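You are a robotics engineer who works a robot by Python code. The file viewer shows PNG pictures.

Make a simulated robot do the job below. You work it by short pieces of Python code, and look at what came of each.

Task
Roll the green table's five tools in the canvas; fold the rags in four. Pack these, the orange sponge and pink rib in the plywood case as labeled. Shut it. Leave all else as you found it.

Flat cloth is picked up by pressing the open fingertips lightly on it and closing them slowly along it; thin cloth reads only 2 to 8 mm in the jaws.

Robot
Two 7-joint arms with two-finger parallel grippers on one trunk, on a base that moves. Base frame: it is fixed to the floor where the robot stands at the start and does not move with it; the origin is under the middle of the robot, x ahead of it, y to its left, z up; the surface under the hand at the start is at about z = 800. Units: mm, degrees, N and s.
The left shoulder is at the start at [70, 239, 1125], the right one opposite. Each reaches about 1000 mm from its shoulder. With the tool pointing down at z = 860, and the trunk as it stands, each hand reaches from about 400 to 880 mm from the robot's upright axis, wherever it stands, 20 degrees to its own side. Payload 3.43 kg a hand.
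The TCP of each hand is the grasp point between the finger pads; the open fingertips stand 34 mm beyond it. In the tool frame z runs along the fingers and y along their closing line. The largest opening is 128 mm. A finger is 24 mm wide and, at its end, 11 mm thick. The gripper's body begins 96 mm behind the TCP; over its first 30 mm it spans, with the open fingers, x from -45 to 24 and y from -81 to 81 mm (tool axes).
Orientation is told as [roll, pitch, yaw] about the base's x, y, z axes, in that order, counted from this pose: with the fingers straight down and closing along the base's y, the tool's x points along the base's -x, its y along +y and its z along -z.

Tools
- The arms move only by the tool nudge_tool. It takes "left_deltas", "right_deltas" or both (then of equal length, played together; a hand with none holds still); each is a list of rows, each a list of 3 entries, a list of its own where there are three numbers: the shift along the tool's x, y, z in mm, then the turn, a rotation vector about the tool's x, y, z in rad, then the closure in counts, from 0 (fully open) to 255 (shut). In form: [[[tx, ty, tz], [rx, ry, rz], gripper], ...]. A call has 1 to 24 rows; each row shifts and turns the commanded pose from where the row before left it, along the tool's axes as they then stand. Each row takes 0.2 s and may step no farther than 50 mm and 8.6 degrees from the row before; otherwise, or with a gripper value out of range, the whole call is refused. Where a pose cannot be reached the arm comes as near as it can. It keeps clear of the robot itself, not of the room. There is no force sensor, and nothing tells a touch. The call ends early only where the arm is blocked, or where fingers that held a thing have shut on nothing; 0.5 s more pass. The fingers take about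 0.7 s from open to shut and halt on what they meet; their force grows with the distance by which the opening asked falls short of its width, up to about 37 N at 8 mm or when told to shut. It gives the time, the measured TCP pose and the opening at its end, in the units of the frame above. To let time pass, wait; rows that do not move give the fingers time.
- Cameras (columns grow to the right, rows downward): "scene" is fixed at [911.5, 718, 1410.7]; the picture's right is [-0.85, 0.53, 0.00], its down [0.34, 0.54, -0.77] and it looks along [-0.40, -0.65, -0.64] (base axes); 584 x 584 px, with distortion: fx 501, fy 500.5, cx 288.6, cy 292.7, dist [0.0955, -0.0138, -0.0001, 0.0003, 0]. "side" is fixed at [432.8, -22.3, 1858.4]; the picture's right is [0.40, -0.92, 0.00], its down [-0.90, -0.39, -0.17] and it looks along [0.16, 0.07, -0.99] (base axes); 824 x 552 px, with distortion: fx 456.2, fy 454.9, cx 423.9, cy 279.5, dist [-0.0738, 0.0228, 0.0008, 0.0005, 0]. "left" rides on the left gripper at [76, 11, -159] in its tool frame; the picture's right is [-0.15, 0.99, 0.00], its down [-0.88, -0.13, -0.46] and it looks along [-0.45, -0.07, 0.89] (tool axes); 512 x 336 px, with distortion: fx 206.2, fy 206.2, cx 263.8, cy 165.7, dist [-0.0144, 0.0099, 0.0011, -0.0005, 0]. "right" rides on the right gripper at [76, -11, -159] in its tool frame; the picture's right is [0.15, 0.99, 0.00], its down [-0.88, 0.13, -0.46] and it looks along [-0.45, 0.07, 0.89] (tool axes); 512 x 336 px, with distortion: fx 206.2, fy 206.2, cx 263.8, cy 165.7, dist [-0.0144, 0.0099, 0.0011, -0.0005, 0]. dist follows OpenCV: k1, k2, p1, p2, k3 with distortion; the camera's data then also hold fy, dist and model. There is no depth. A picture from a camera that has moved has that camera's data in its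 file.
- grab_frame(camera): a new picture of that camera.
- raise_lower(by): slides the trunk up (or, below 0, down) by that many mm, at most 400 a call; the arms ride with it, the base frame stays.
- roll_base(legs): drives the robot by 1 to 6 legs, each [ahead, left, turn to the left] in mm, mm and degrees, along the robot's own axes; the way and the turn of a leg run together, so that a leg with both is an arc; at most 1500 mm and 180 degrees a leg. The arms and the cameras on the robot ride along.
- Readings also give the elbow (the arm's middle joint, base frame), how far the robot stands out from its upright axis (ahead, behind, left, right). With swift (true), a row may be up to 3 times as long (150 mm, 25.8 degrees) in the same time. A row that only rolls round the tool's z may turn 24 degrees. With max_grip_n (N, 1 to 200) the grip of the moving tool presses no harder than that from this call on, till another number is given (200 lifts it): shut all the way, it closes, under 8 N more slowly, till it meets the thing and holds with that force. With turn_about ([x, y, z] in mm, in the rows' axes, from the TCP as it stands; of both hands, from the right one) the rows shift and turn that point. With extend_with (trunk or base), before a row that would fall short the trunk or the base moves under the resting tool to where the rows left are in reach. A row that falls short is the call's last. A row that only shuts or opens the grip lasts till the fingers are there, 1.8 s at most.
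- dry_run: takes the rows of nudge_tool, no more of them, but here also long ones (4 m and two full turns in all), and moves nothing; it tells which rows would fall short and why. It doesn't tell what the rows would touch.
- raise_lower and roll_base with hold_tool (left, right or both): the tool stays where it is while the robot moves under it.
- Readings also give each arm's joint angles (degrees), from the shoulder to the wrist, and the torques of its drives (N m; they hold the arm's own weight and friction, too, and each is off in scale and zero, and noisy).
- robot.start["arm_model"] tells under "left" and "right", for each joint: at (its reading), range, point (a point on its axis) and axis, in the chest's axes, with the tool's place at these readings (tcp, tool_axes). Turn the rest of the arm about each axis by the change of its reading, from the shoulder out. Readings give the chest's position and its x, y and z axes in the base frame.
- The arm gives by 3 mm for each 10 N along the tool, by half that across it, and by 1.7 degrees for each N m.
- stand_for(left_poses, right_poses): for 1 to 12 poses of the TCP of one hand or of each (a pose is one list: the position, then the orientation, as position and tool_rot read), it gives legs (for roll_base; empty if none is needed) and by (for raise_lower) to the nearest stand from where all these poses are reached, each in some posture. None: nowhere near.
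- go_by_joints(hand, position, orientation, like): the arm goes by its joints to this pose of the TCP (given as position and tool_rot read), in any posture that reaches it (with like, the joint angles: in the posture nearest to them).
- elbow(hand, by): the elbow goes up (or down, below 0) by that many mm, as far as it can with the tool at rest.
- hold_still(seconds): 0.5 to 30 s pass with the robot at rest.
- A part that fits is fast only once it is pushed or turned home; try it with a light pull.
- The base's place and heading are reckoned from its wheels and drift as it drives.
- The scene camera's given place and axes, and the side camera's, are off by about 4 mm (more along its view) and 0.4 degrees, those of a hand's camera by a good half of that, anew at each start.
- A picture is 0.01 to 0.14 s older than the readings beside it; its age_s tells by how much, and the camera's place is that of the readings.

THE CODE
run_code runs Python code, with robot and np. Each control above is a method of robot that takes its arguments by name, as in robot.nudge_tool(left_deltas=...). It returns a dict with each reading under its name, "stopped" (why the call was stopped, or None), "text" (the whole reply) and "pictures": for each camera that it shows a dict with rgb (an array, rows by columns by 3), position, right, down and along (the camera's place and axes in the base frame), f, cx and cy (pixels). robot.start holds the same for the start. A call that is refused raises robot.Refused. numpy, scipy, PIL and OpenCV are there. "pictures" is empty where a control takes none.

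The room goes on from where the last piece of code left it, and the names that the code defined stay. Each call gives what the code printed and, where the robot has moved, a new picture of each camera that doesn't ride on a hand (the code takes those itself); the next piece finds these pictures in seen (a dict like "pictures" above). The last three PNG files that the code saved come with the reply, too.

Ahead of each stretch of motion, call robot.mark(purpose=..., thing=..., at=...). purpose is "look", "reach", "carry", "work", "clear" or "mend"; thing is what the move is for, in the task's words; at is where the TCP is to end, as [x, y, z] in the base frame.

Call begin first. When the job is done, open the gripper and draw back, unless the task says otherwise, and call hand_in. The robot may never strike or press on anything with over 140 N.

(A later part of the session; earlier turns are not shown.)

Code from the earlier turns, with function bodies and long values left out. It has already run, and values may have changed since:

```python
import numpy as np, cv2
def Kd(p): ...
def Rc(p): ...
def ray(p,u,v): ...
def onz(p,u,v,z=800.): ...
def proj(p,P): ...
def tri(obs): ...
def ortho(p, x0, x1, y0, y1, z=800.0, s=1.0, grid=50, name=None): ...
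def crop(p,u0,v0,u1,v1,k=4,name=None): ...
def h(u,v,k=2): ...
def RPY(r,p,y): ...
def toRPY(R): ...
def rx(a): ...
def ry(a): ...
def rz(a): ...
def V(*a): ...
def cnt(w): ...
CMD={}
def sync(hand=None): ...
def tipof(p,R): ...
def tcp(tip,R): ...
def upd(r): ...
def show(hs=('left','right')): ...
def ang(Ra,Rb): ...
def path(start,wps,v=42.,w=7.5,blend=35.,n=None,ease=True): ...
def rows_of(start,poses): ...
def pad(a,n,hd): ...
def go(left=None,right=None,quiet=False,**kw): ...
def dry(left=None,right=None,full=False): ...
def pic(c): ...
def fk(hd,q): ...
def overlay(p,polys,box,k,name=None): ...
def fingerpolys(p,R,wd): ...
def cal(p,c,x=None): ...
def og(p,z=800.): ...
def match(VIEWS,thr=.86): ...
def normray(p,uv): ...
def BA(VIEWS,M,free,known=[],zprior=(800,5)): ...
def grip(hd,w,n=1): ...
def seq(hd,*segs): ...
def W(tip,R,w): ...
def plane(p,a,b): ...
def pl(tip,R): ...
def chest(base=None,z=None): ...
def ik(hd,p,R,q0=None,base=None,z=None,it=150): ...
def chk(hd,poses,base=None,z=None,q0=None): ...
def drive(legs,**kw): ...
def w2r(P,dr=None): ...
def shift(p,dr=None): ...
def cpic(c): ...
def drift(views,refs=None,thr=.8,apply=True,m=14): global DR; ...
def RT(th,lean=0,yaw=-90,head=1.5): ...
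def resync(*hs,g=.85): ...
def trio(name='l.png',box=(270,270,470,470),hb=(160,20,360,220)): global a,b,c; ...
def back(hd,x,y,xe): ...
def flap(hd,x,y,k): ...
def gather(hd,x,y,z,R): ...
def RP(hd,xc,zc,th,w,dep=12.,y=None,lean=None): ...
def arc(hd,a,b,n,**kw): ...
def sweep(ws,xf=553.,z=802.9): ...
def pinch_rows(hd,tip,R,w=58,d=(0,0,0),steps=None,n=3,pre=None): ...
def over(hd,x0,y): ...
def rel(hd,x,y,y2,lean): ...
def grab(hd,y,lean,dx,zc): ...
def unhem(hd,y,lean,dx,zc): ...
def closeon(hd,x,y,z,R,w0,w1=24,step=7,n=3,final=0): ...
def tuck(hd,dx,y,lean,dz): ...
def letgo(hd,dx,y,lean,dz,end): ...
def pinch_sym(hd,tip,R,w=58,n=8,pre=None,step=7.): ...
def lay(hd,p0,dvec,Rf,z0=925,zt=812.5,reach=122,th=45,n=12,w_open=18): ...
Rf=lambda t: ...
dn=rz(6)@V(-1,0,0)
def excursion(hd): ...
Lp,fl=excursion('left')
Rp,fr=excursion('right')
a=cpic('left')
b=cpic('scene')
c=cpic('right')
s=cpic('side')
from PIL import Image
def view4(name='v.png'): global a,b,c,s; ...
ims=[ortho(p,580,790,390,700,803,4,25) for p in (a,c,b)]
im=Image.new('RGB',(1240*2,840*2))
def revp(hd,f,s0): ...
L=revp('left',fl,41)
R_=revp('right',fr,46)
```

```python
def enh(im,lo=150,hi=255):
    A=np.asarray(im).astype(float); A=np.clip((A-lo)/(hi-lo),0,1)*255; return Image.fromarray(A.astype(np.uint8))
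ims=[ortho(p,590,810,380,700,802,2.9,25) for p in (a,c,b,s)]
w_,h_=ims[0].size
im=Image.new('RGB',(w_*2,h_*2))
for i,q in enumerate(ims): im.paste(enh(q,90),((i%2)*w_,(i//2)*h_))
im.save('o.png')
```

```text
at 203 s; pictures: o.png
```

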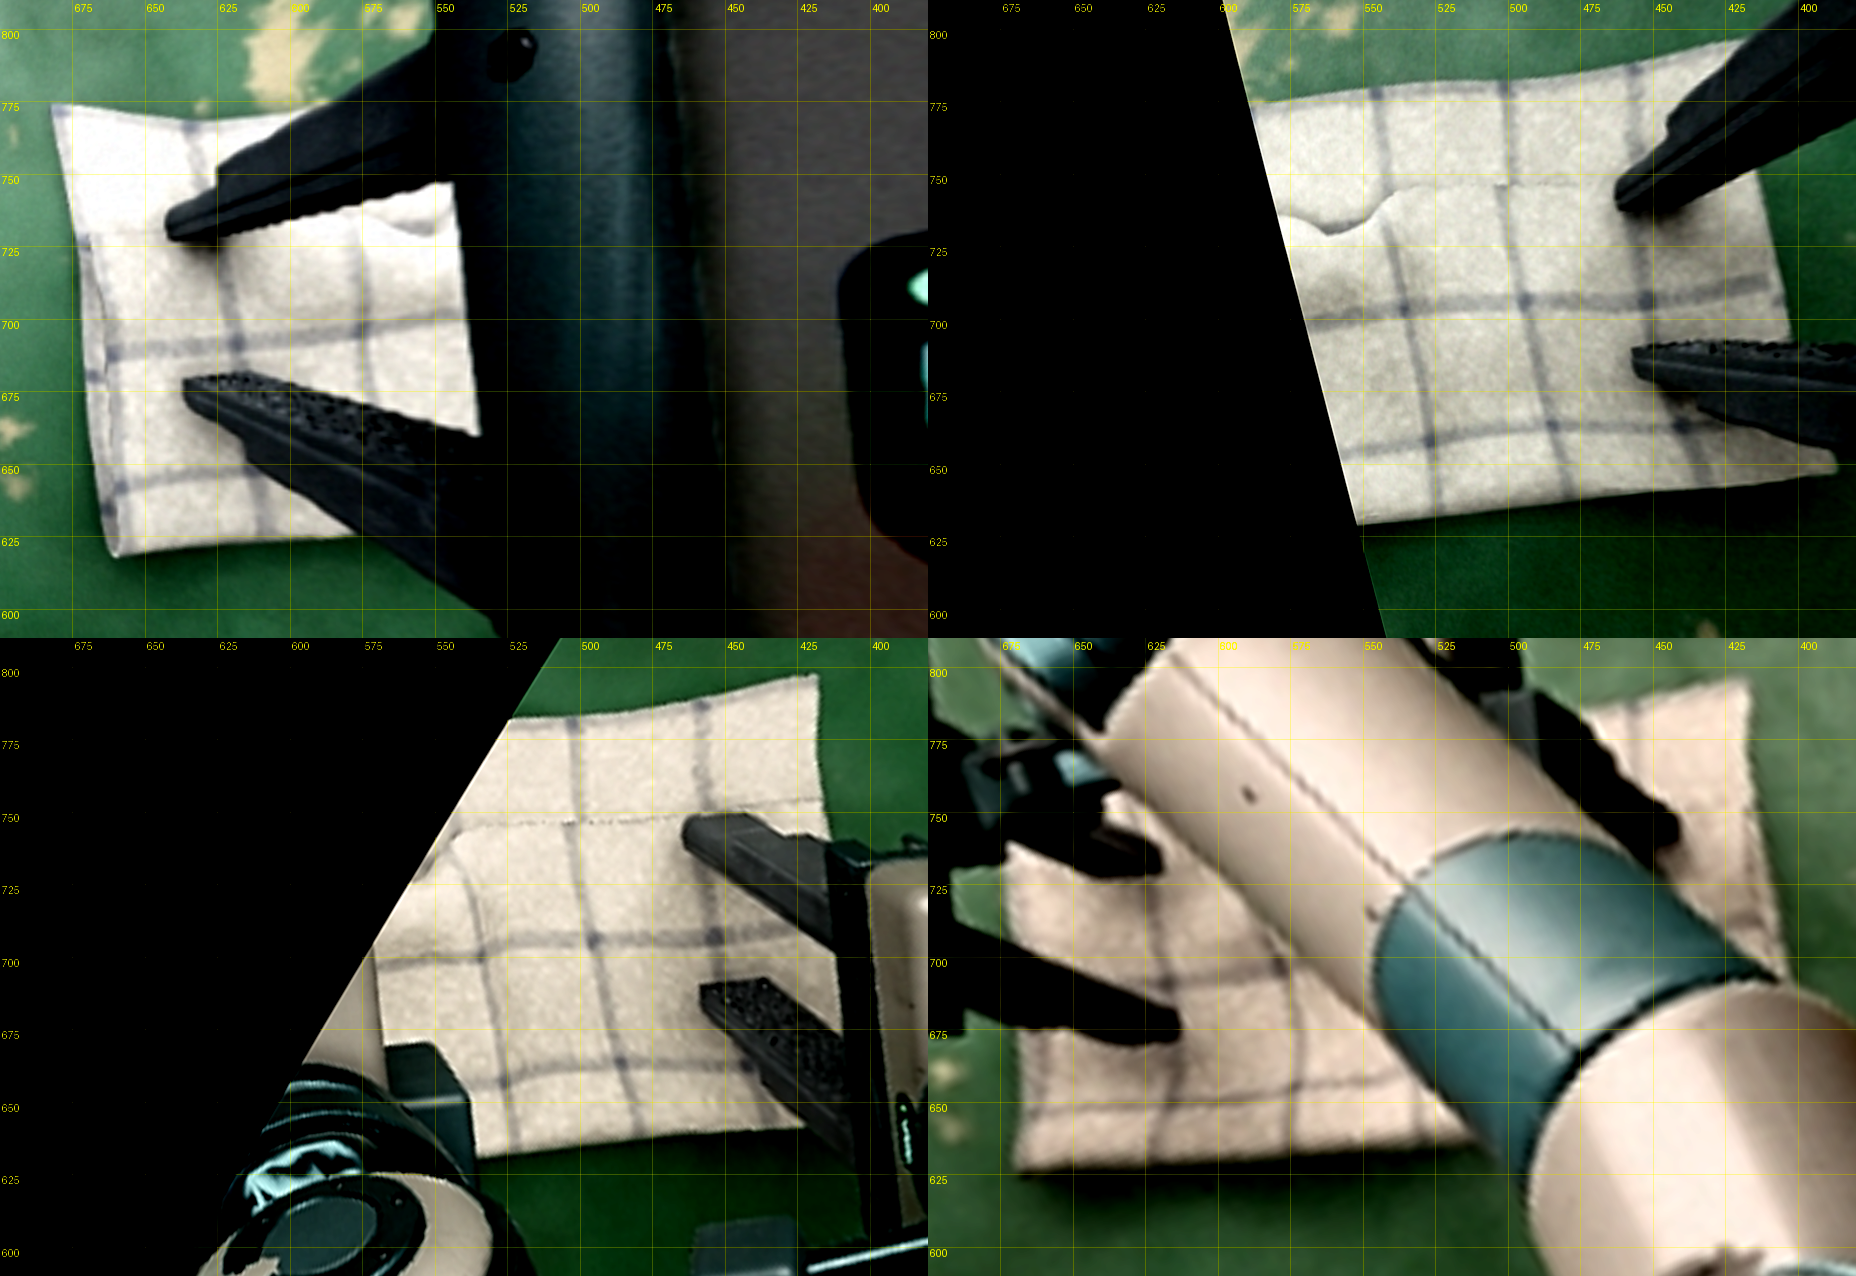

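```python
def slide(hd):
    t0=tipof(CMD[hd][0],CMD[hd][1]); R5=RT(5,0,head=6)
    P=lambda s,z,R=R5,w=46:W(V(t0[0],t0[1],0)-dn*s+V(0,0,z),R,w)
    return [P(0,802,RT(2.5,0,head=6)),P(1,803.4),P(6,803.4),P(12,803.4),P(18,803.4),P(21,803.4),P(21.5,803.6),P(21.5,809),P(21.5,816)]
L=slide('left'); R_=slide('right')
robot.mark(purpose='work',thing='white rag',at=[float(v) for v in L[-1][0]])
go(left=L,right=R_)
def orth4(x0,x1,y0,y1,lo=90,z=802,name='o.png'):
    global a,b,c,s
    a=cpic('left'); b=cpic('scene'); c=cpic('right'); s=cpic('side')
    k=min(940/(y1-y0),700/(x1-x0))
    ims=[ortho(p,x0,x1,y0,y1,z,k,25) for p in (a,c,b,s)]
    w_,h_=ims[0].size
    im=Image.new('RGB',(w_*2,h_*2))
    for i,q in enumerate(ims): im.paste(enh(q,lo),((i%2)*w_,(i//2)*h_))
    im.save(name)
orth4(590,820,380,700)
```

```text
t 205.8 stopped None base [49.4, 704.6, 0.1] chest z 1125.8
  left tcp [722.2 630.3 849.8] rot [5.0, 0.0, -84.0] tip [725.1 630.6 815.9] open 46.4 err [ 0.3  0.2 -0.1] q [99.0, 0.0, -111.8, 71.7, 100.7, -71.0, -14.8] elb [544.0, 917.0, 1181.0]
  right tcp [733.2 452.4 849.6] rot [4.8, -0.3, -83.9] tip [736.  452.5 815.7] open 45.9 err [-0.3 -0.2 -0.3] q [100.1, 38.0, -112.4, 89.9, -85.7, 70.7, -45.8] elb [471.0, 229.0, 1177.0]
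at 206 s; pictures: scene, side, o.png
```

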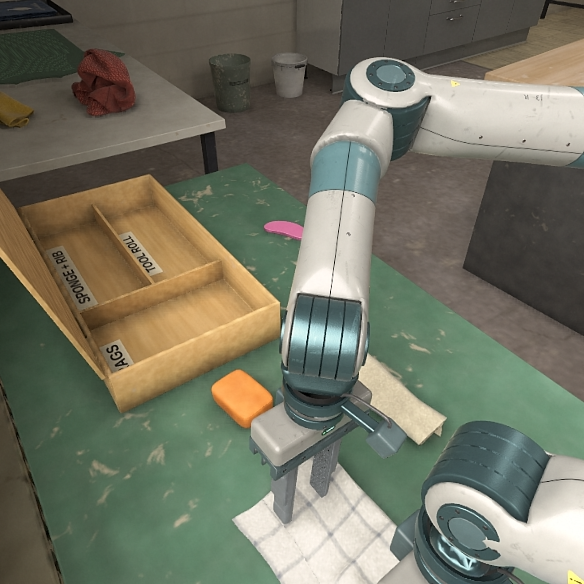

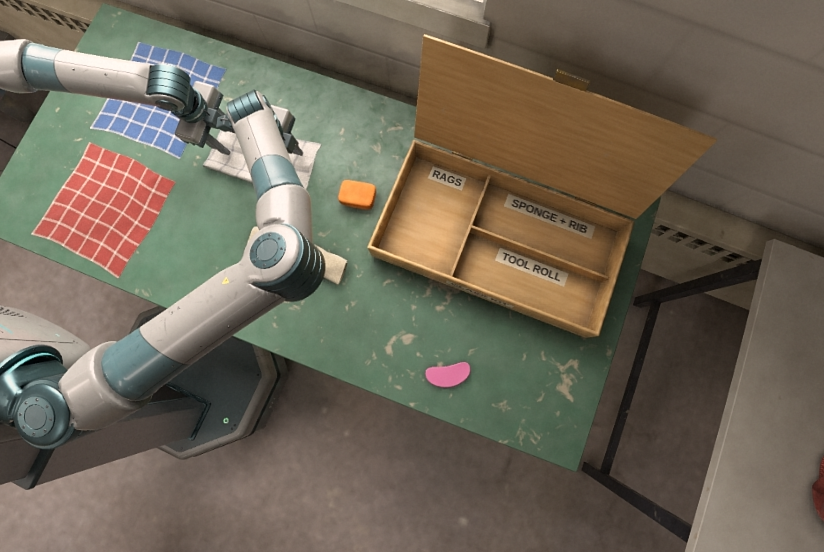

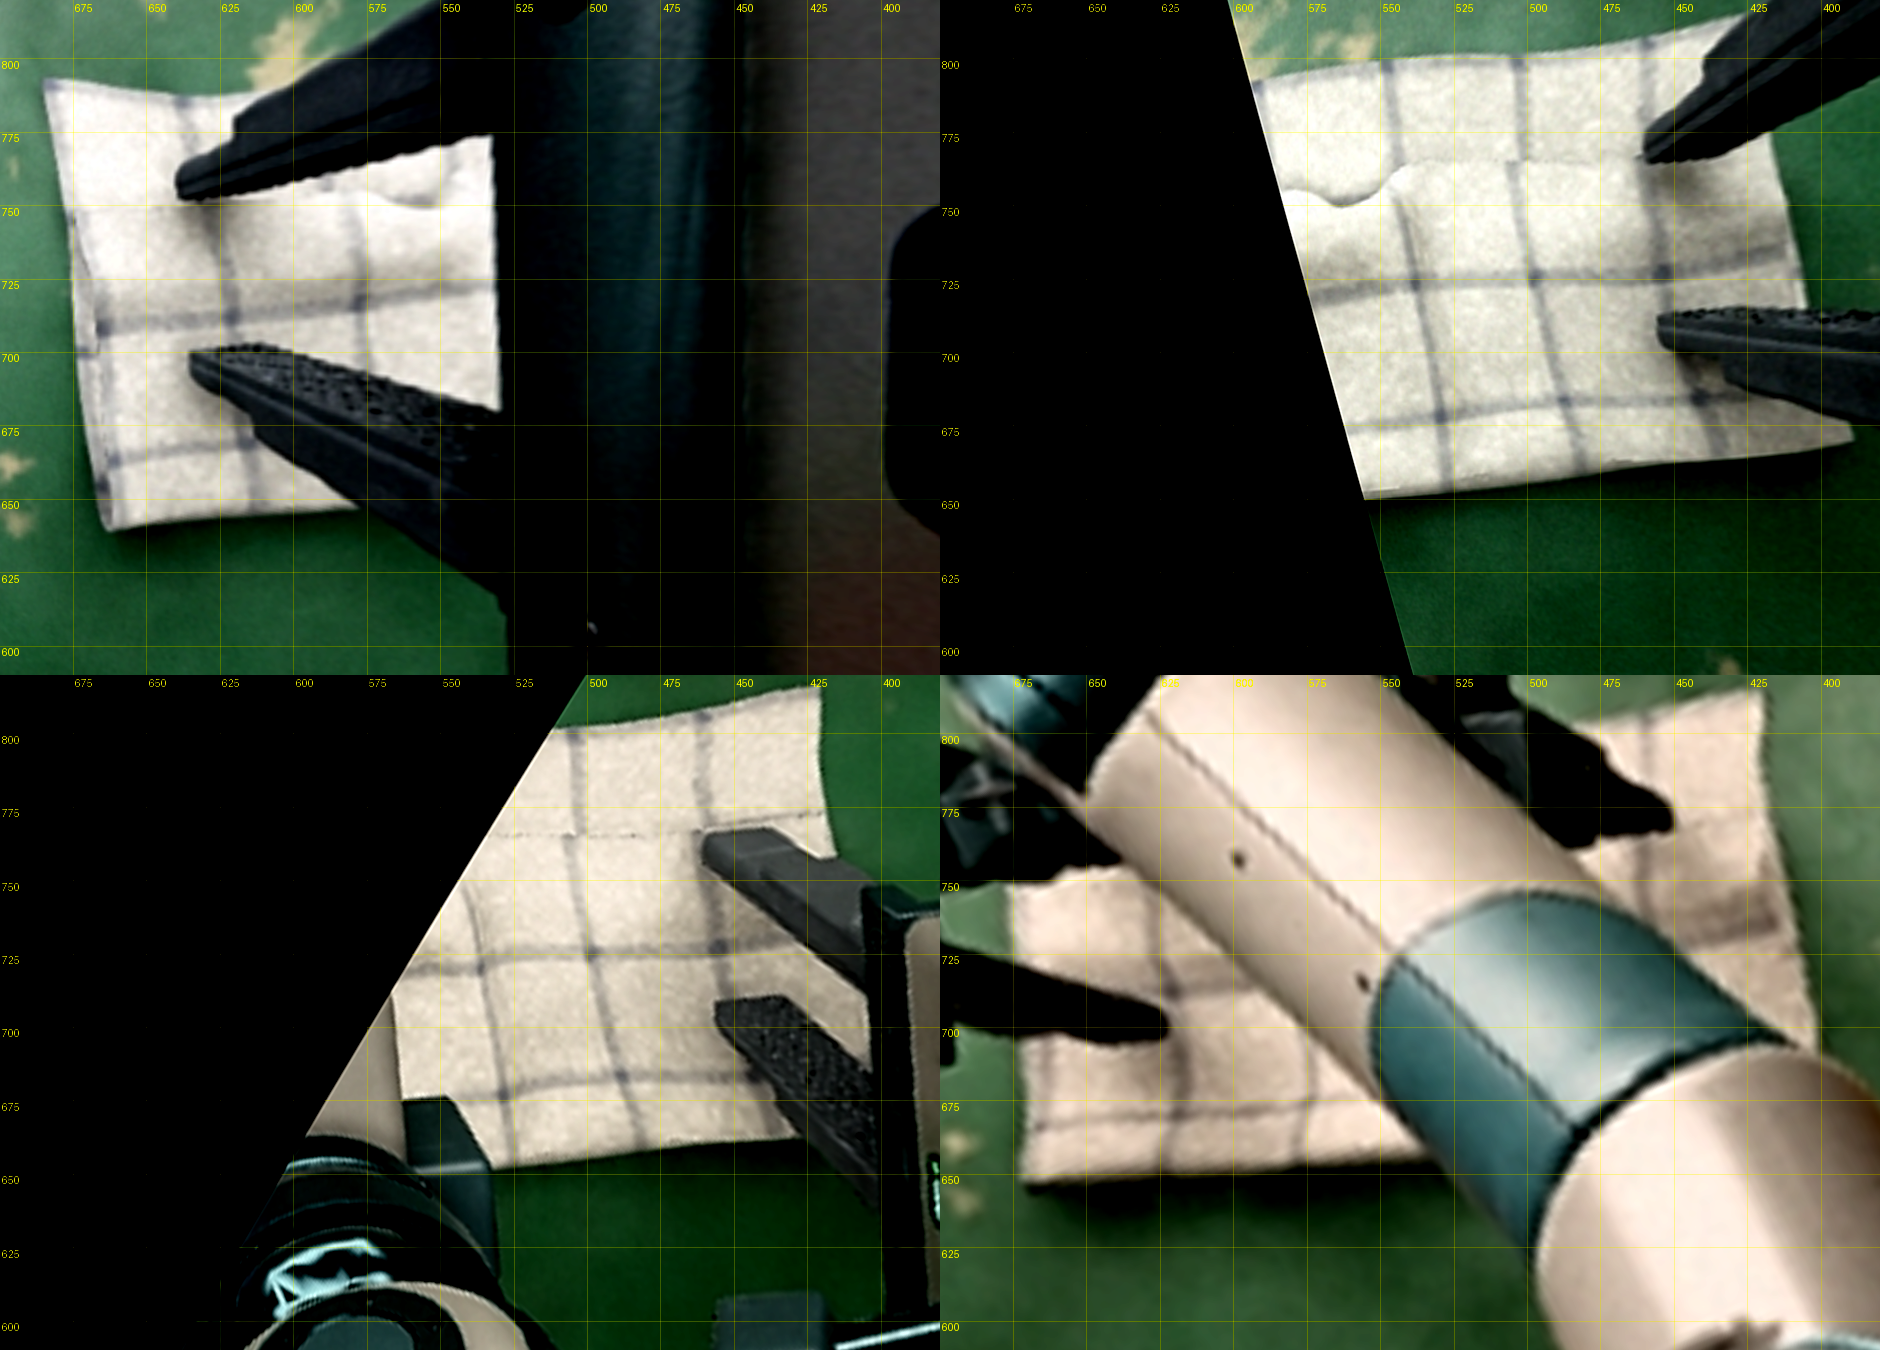

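```python
def even(hd,edge,w0=78,dw=27):
    e=V(edge[0],edge[1],0)+dn*8
    P=lambda w,z,wc=None:W(e+dn*(w/2)+V(0,0,z),RT(-.6,0,head=6),w if wc is None else wc)
    o=seq(hd,('p',[P(w0,812),P(w0,804)],dict(n=4,blend=6)))+[P(w0,800.6),P(w0,800)]
    ws=np.linspace(w0,w0-dw,6)[1:]
    for i,w in enumerate(ws): o.append(P(w,799.9+.05*i))
    o+=[P(ws[-1],800.3),P(ws[-1],806),P(ws[-1],818)]
    return o
L=even('left',(787,632)); R_=even('right',(807,456))
dry(left=L,right=R_)
robot.mark(purpose='mend',thing='white rag',at=[float(v) for v in L[-4][0]])
go(left=L,right=R_)
orth4(590,820,380,700)
```

```text
every row is in reach
t 209.0 stopped None base [49.4, 704.6, 0.2] chest z 1124.4
  left tcp [754.1 628.9 851.9] rot [-0.6, 0.1, -84.0] tip [753.7 628.9 817.9] open 50.2 err [ 0.1  0.4 -0.1] q [95.3, -3.6, -108.2, 55.6, 105.4, -78.0, -27.3] elb [544.0, 890.0, 1154.0]
  right tcp [773.5 452.6 851.9] rot [-0.6, 0.1, -84.0] tip [773.1 452.6 817.9] open 50.2 err [-0.5  0.1 -0.1] q [98.4, 31.5, -111.7, 73.8, -77.8, 75.9, -56.7] elb [497.0, 270.0, 1169.0]
at 209 s; pictures: scene, side, o.png
```

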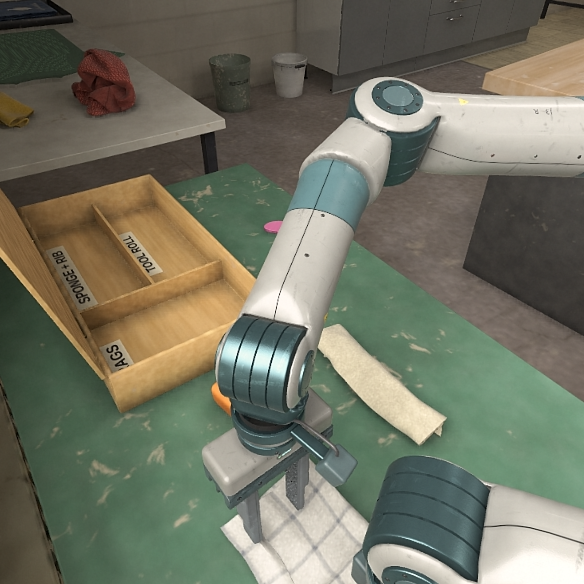

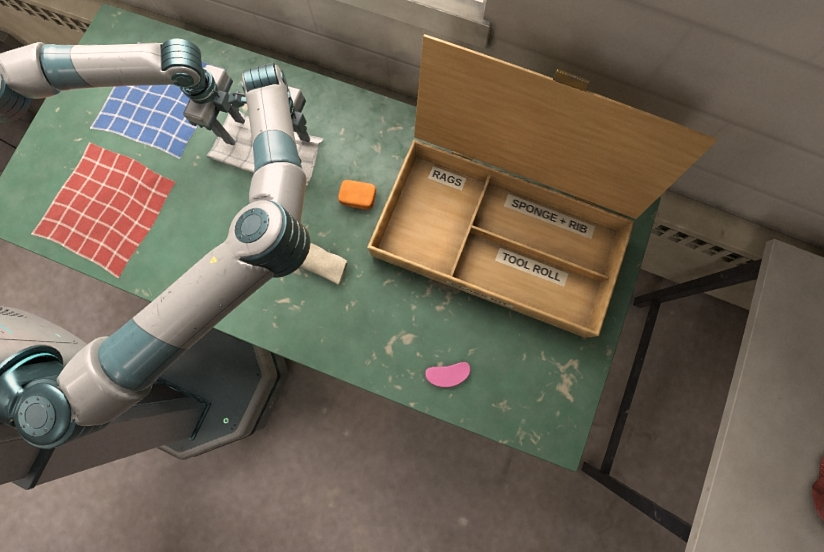

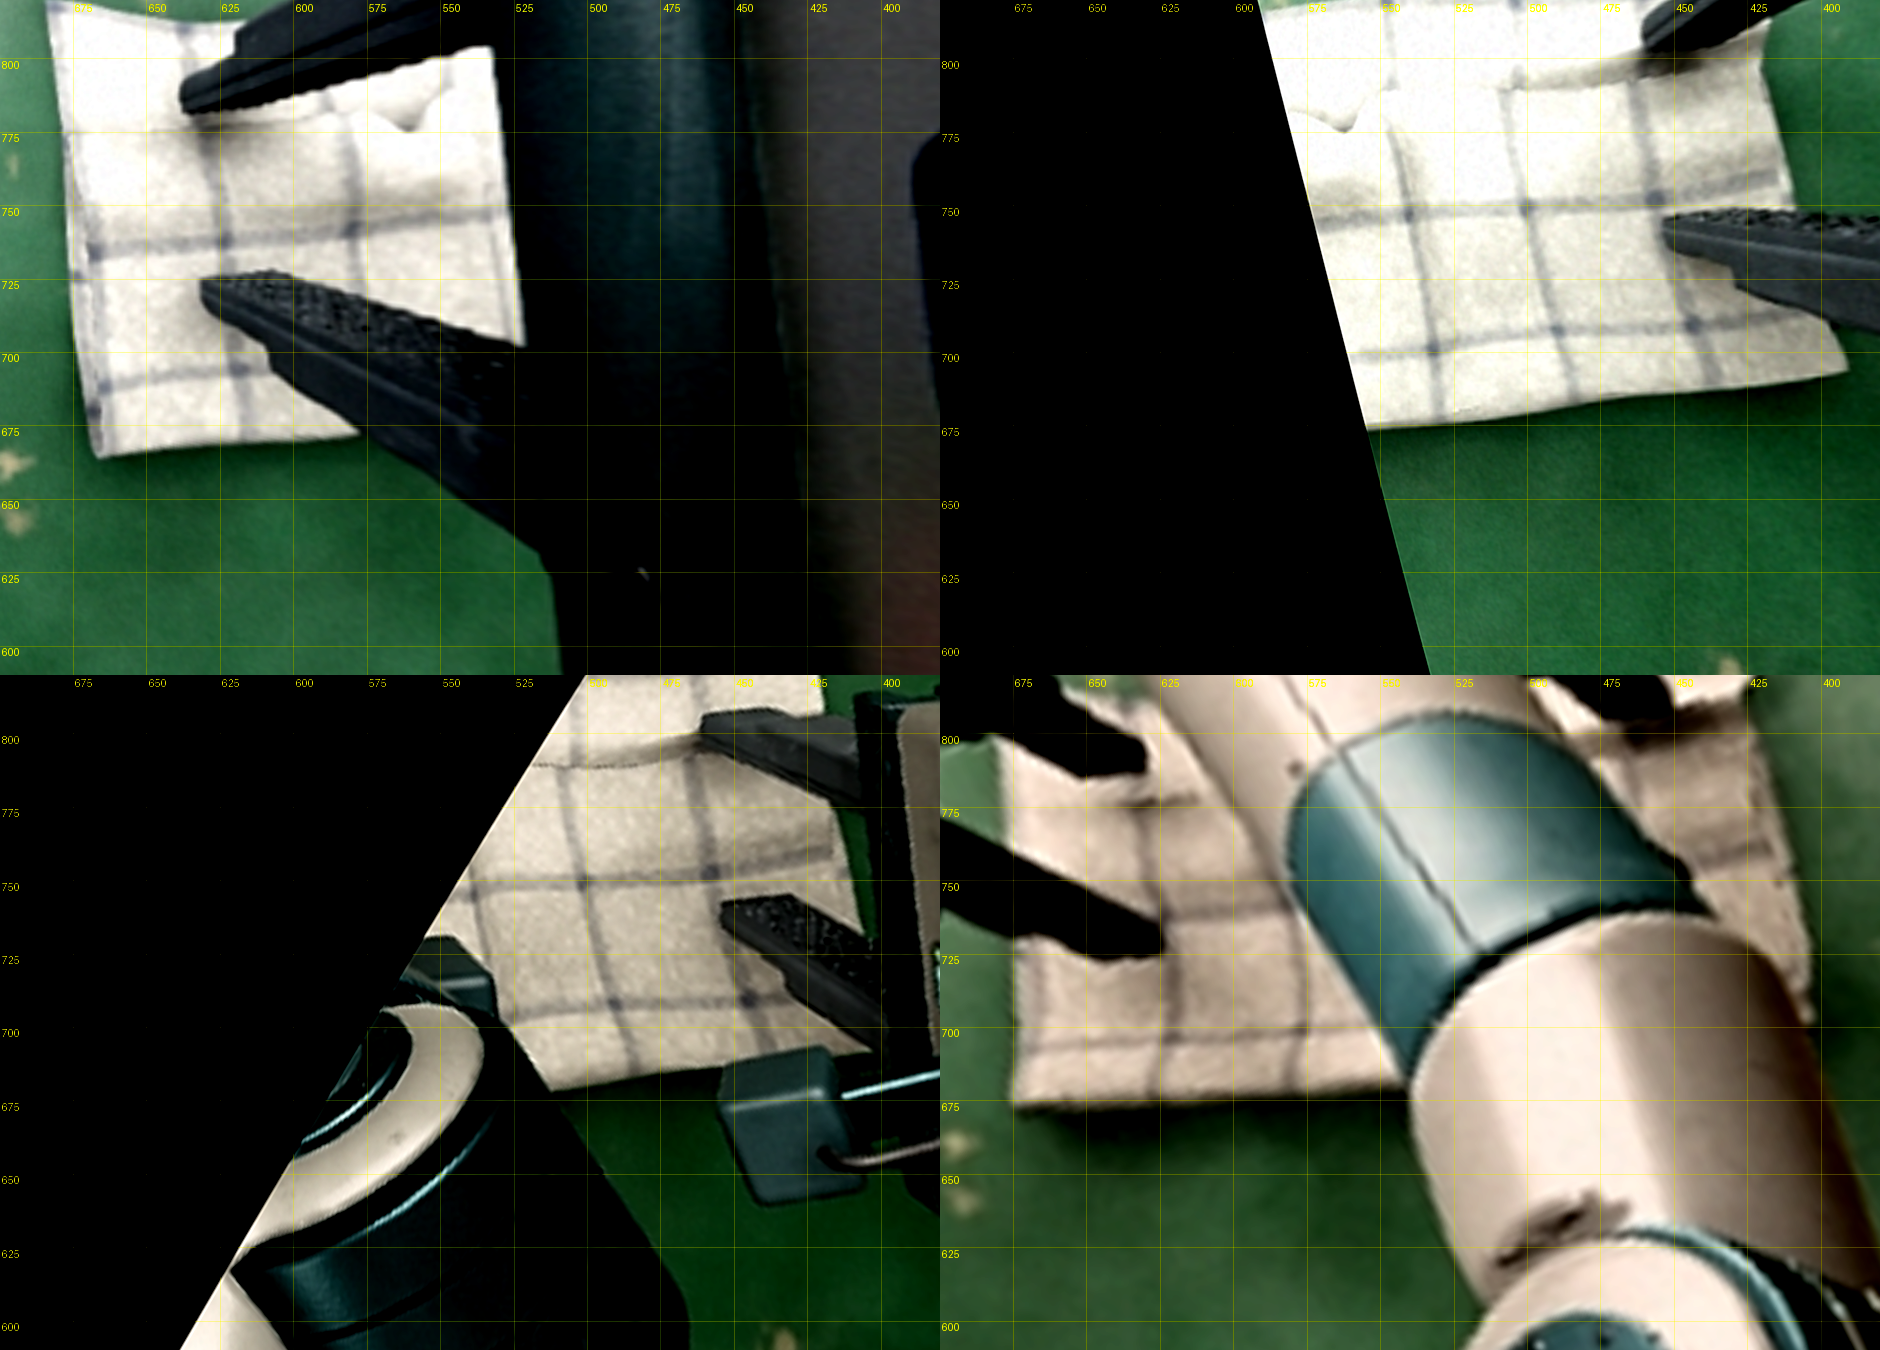

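```python
orth4(640,870,380,700,lo=120)
view4()
```

```text
at 209 s; pictures: o.png, v.png
```

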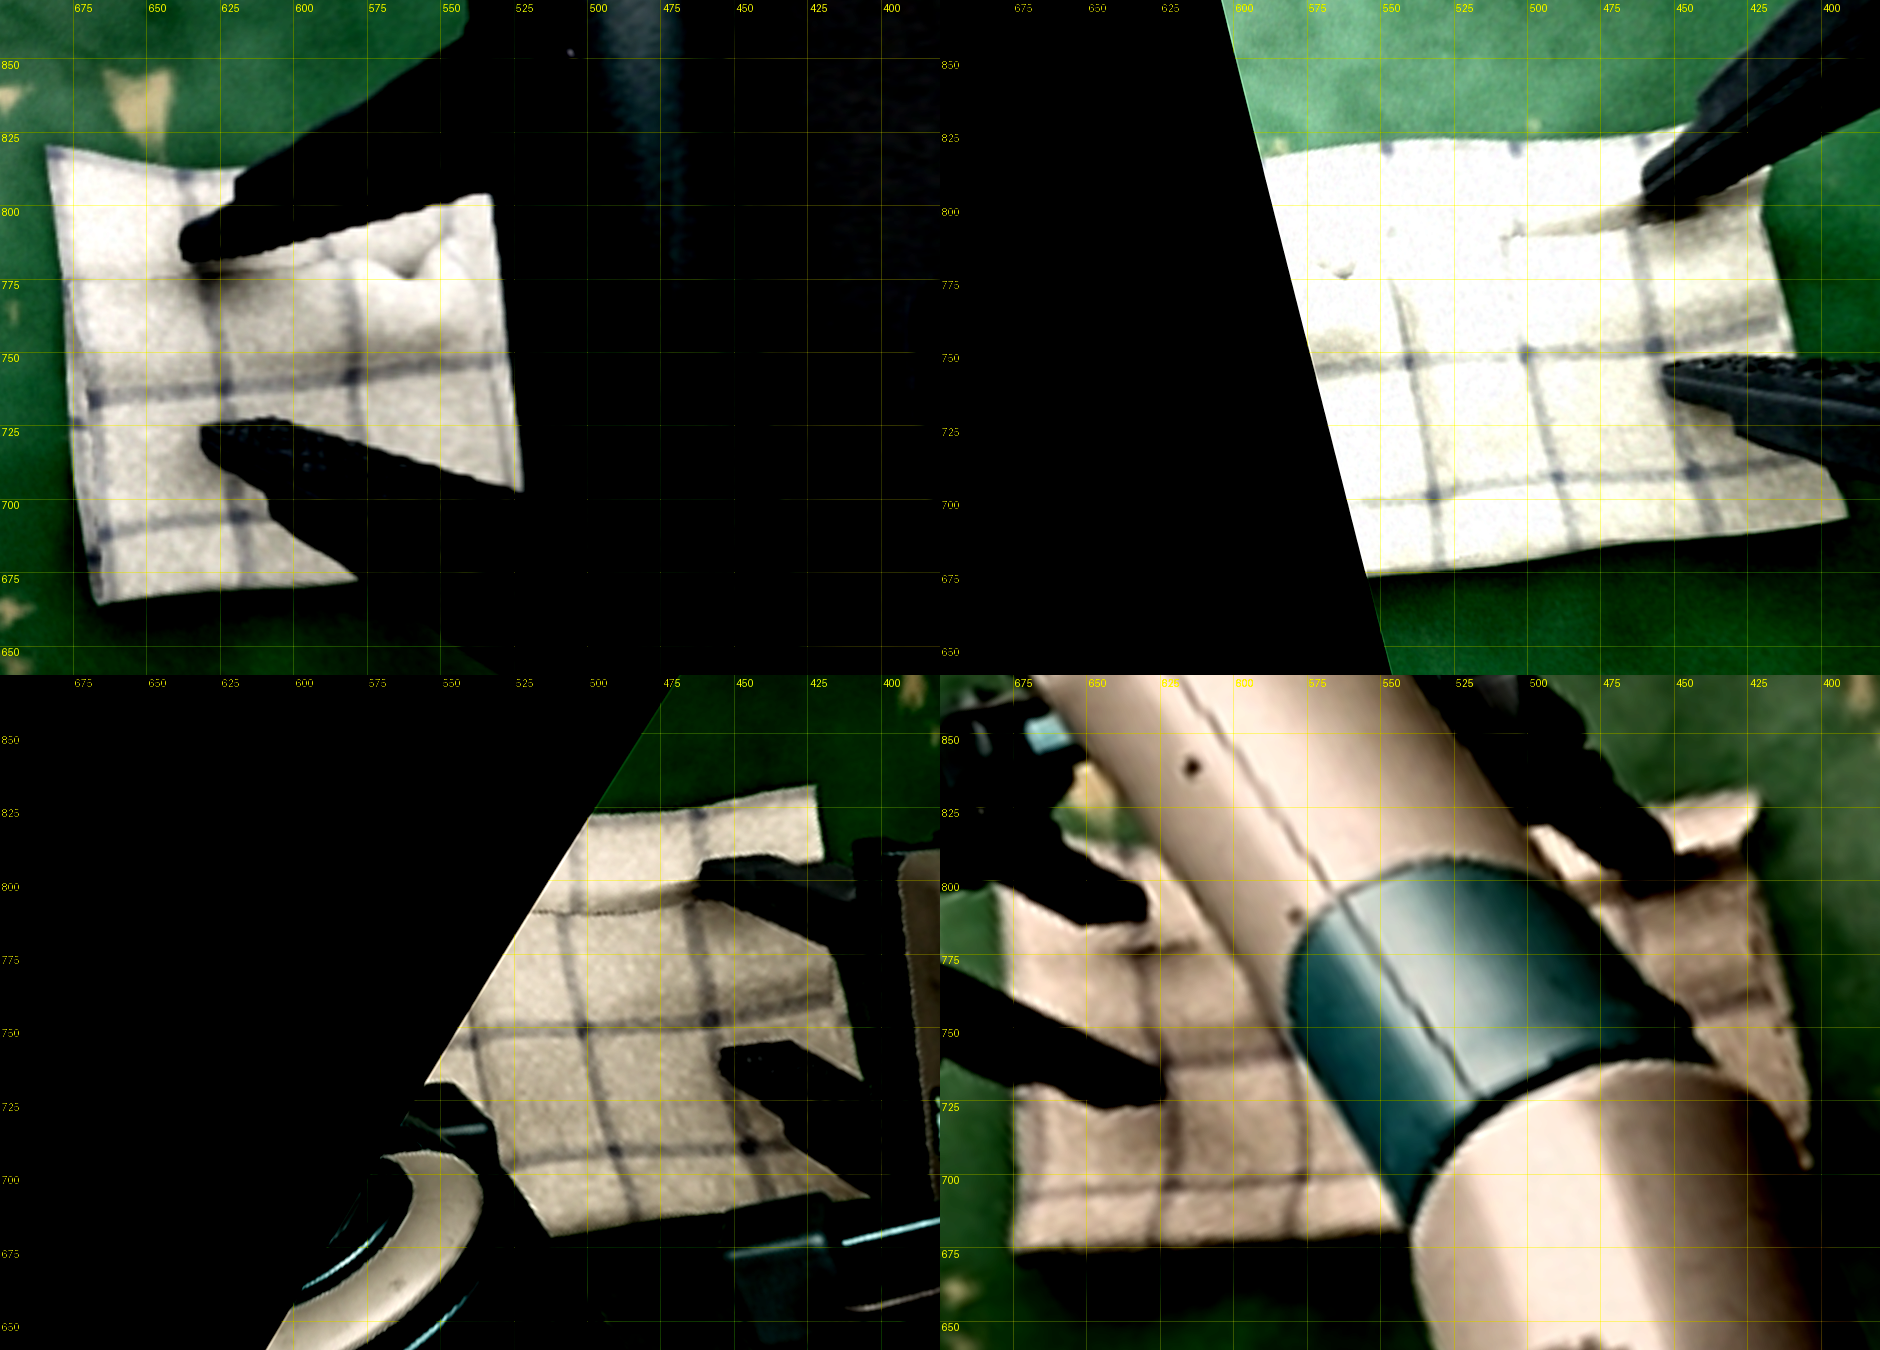

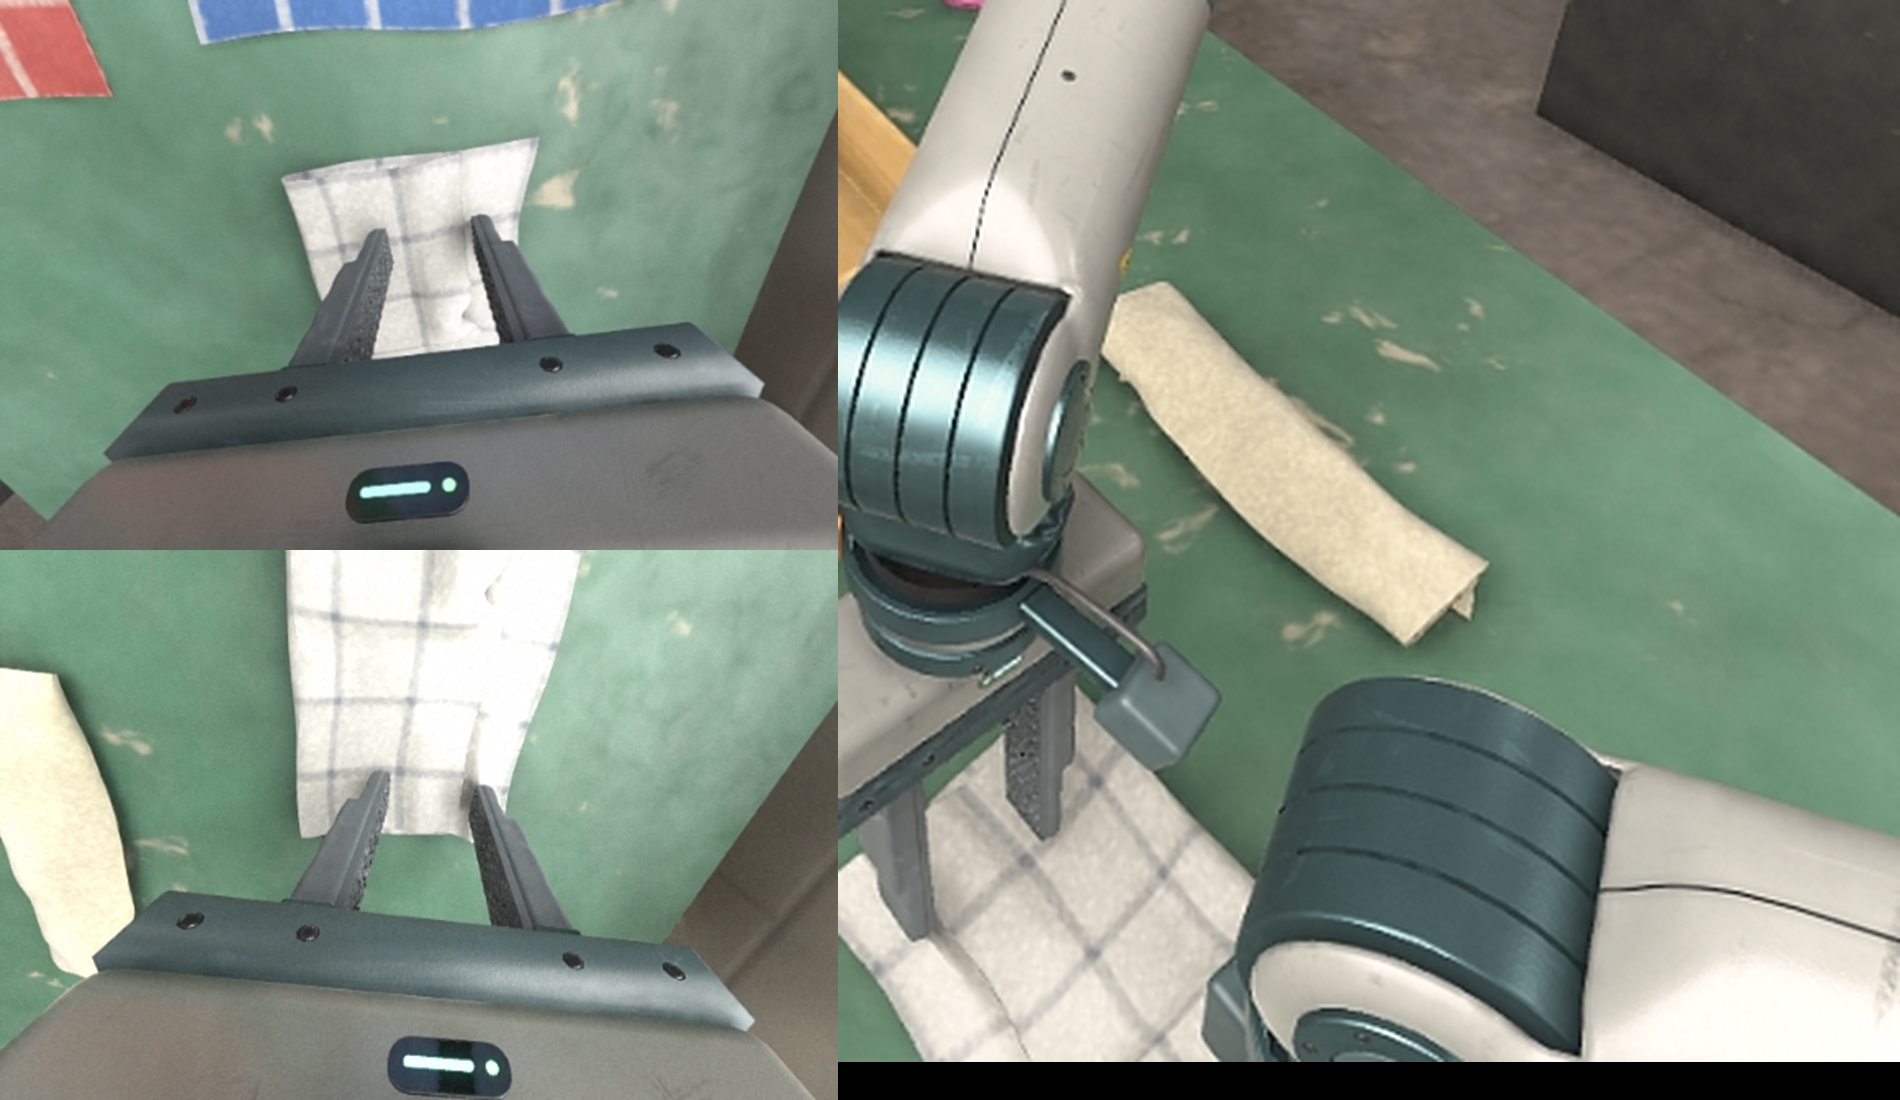

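```python
RW=RT(0,0,head=6)
pL=V(737,627,799.6); pR=V(756,455,799.6)
L=pinch_rows('left',pL,RW,38,d=dn,n=4,pre=[W(pL+V(0,0,10),RW,38)])
R_=pinch_rows('right',pR,RW,38,d=dn,n=4,pre=[W(pR+V(0,0,10),RW,38)])
robot.mark(purpose='mend',thing='white rag',at=[float(v) for v in L[-1][0]])
go(left=L,right=R_)
gL=tipof(*CMD['left'][:2])*V(1,1,0); gR=tipof(*CMD['right'][:2])*V(1,1,0)
fl=lambda s,z:W(gL+dn*s+V(0,0,z),RW,0); fr=lambda s,z:W(gR+dn*s+V(0,0,z),RW,0)
wp=[(4,815),(22,850),(32,880)]
go(left=seq('left',('p',[fl(*w) for w in wp],dict(n=5))),right=seq('right',('p',[fr(*w) for w in wp],dict(n=5))))
view4()
```

```text
t 216.6 stopped None base [49.4, 704.6, 0.1] chest z 1125.4
  left tcp [720.4 625.6 836.3] rot [0.2, 0.0, -84.0] tip [720.5 625.6 802.3] open 2.3 err [0.3 0.4 2.7] q [96.0, -1.3, -110.1, 65.9, 103.7, -74.0, -19.6] elb [545.0, 907.0, 1159.0]
  right tcp [739.3 453.9 836.6] rot [0.2, -0.3, -84.1] tip [739.4 453.7 802.6] open 3.1 err [0.2 0.7 3. ] q [98.5, 35.0, -112.8, 83.4, -81.1, 73.1, -50.2] elb [484.0, 248.0, 1168.0]
t 218.1 stopped None base [49.4, 704.6, 0.1] chest z 1126.0
  left tcp [688.4 622.5 914.1] rot [0.0, 0.0, -84.1] tip [688.4 622.5 880.1] open 2.2 err [0.1 0.6 0.1] q [103.4, 0.9, -107.4, 74.4, 107.6, -77.5, -14.5] elb [538.0, 923.0, 1216.0]
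  right tcp [706.8 450.4 914.8] rot [0.0, -0.2, -84.1] tip [706.8 450.3 880.8] open 2.5 err [-0.5  0.5  0.8] q [106.3, 38.9, -111.7, 91.6, -77.8, 78.6, -46.8] elb [460.0, 223.0, 1214.0]
at 218 s; pictures: scene, side, v.png
```

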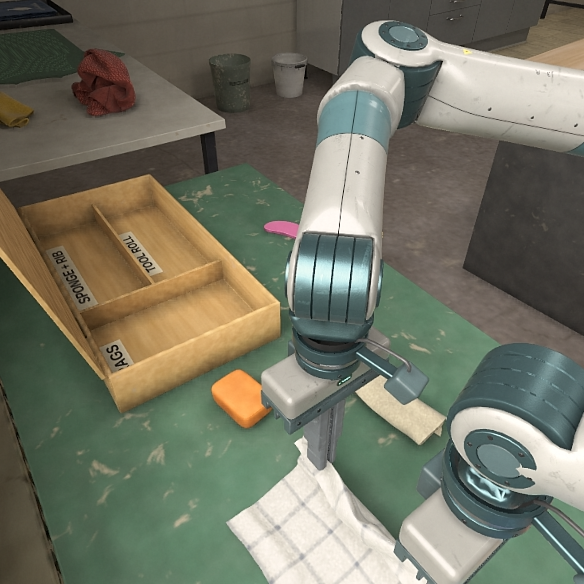

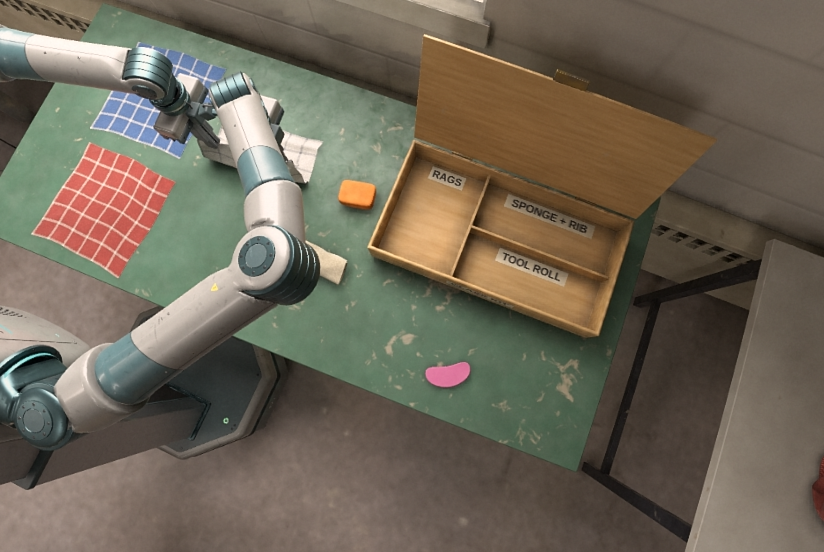

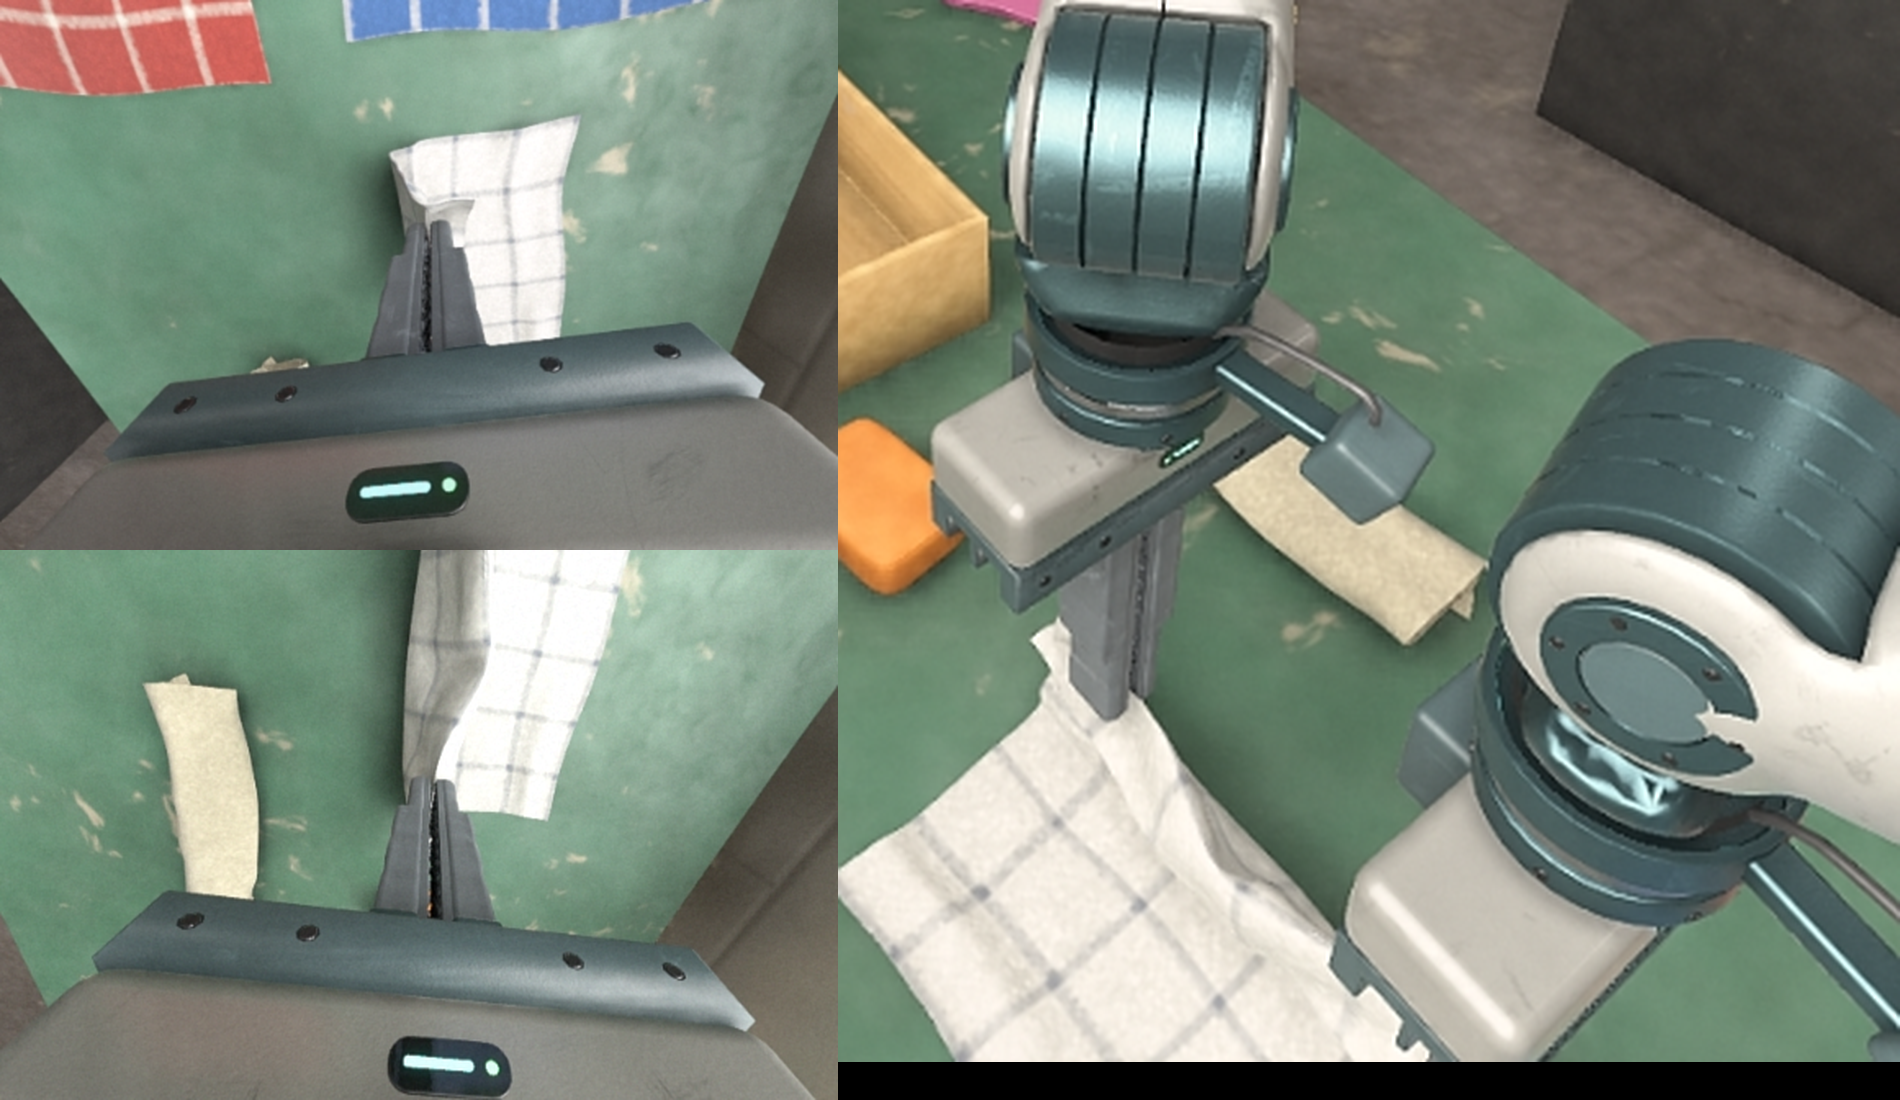

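```python
show()
wp=[(28,925),(22,970)]
L=seq('left',('p',[fl(*w) for w in wp],dict(n=6))); R_=seq('right',('p',[fr(*w) for w in wp],dict(n=6)))
robot.mark(purpose='mend',thing='white rag',at=[float(v) for v in L[-1][0]])
go(left=L,right=R_)
view4(); orth4(640,870,380,700,lo=60,z=801)
```

```text
t 218.1 stopped None base [49.4, 704.6, 0.1] chest z 1126.0
  left tcp [688.4 622.5 914.1] rot [0.0, 0.0, -84.1] tip [688.4 622.5 880.1] open 2.2 err [0.1 0.6 0.1] q [103.4, 0.9, -107.4, 74.4, 107.6, -77.5, -14.5] elb [538.0, 923.0, 1216.0]
  right tcp [706.8 450.4 914.8] rot [0.0, -0.2, -84.1] tip [706.8 450.3 880.8] open 2.5 err [-0.5  0.5  0.8] q [106.3, 38.9, -111.7, 91.6, -77.8, 78.6, -46.8] elb [460.0, 223.0, 1214.0]
t 220.7 stopped None base [49.4, 704.6, 0.1] chest z 1125.8
  left tcp [ 697.2  623.  1003.3] rot [0.0, 0.0, -84.2] tip [697.2 623.  969.3] open 2.2 err [-1.   0.1 -0.7] q [109.0, 0.5, -103.1, 69.6, 112.2, -85.0, -18.2] elb [527.0, 919.0, 1259.0]
  right tcp [ 717.2  450.9 1004.4] rot [-0.1, -0.2, -84.1] tip [717.2 450.8 970.4] open 2.5 err [-0.  -0.   0.4] q [112.0, 37.4, -108.0, 86.6, -72.8, 87.1, -50.0] elb [455.0, 233.0, 1252.0]
at 221 s; pictures: scene, side, v.png, o.png
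```

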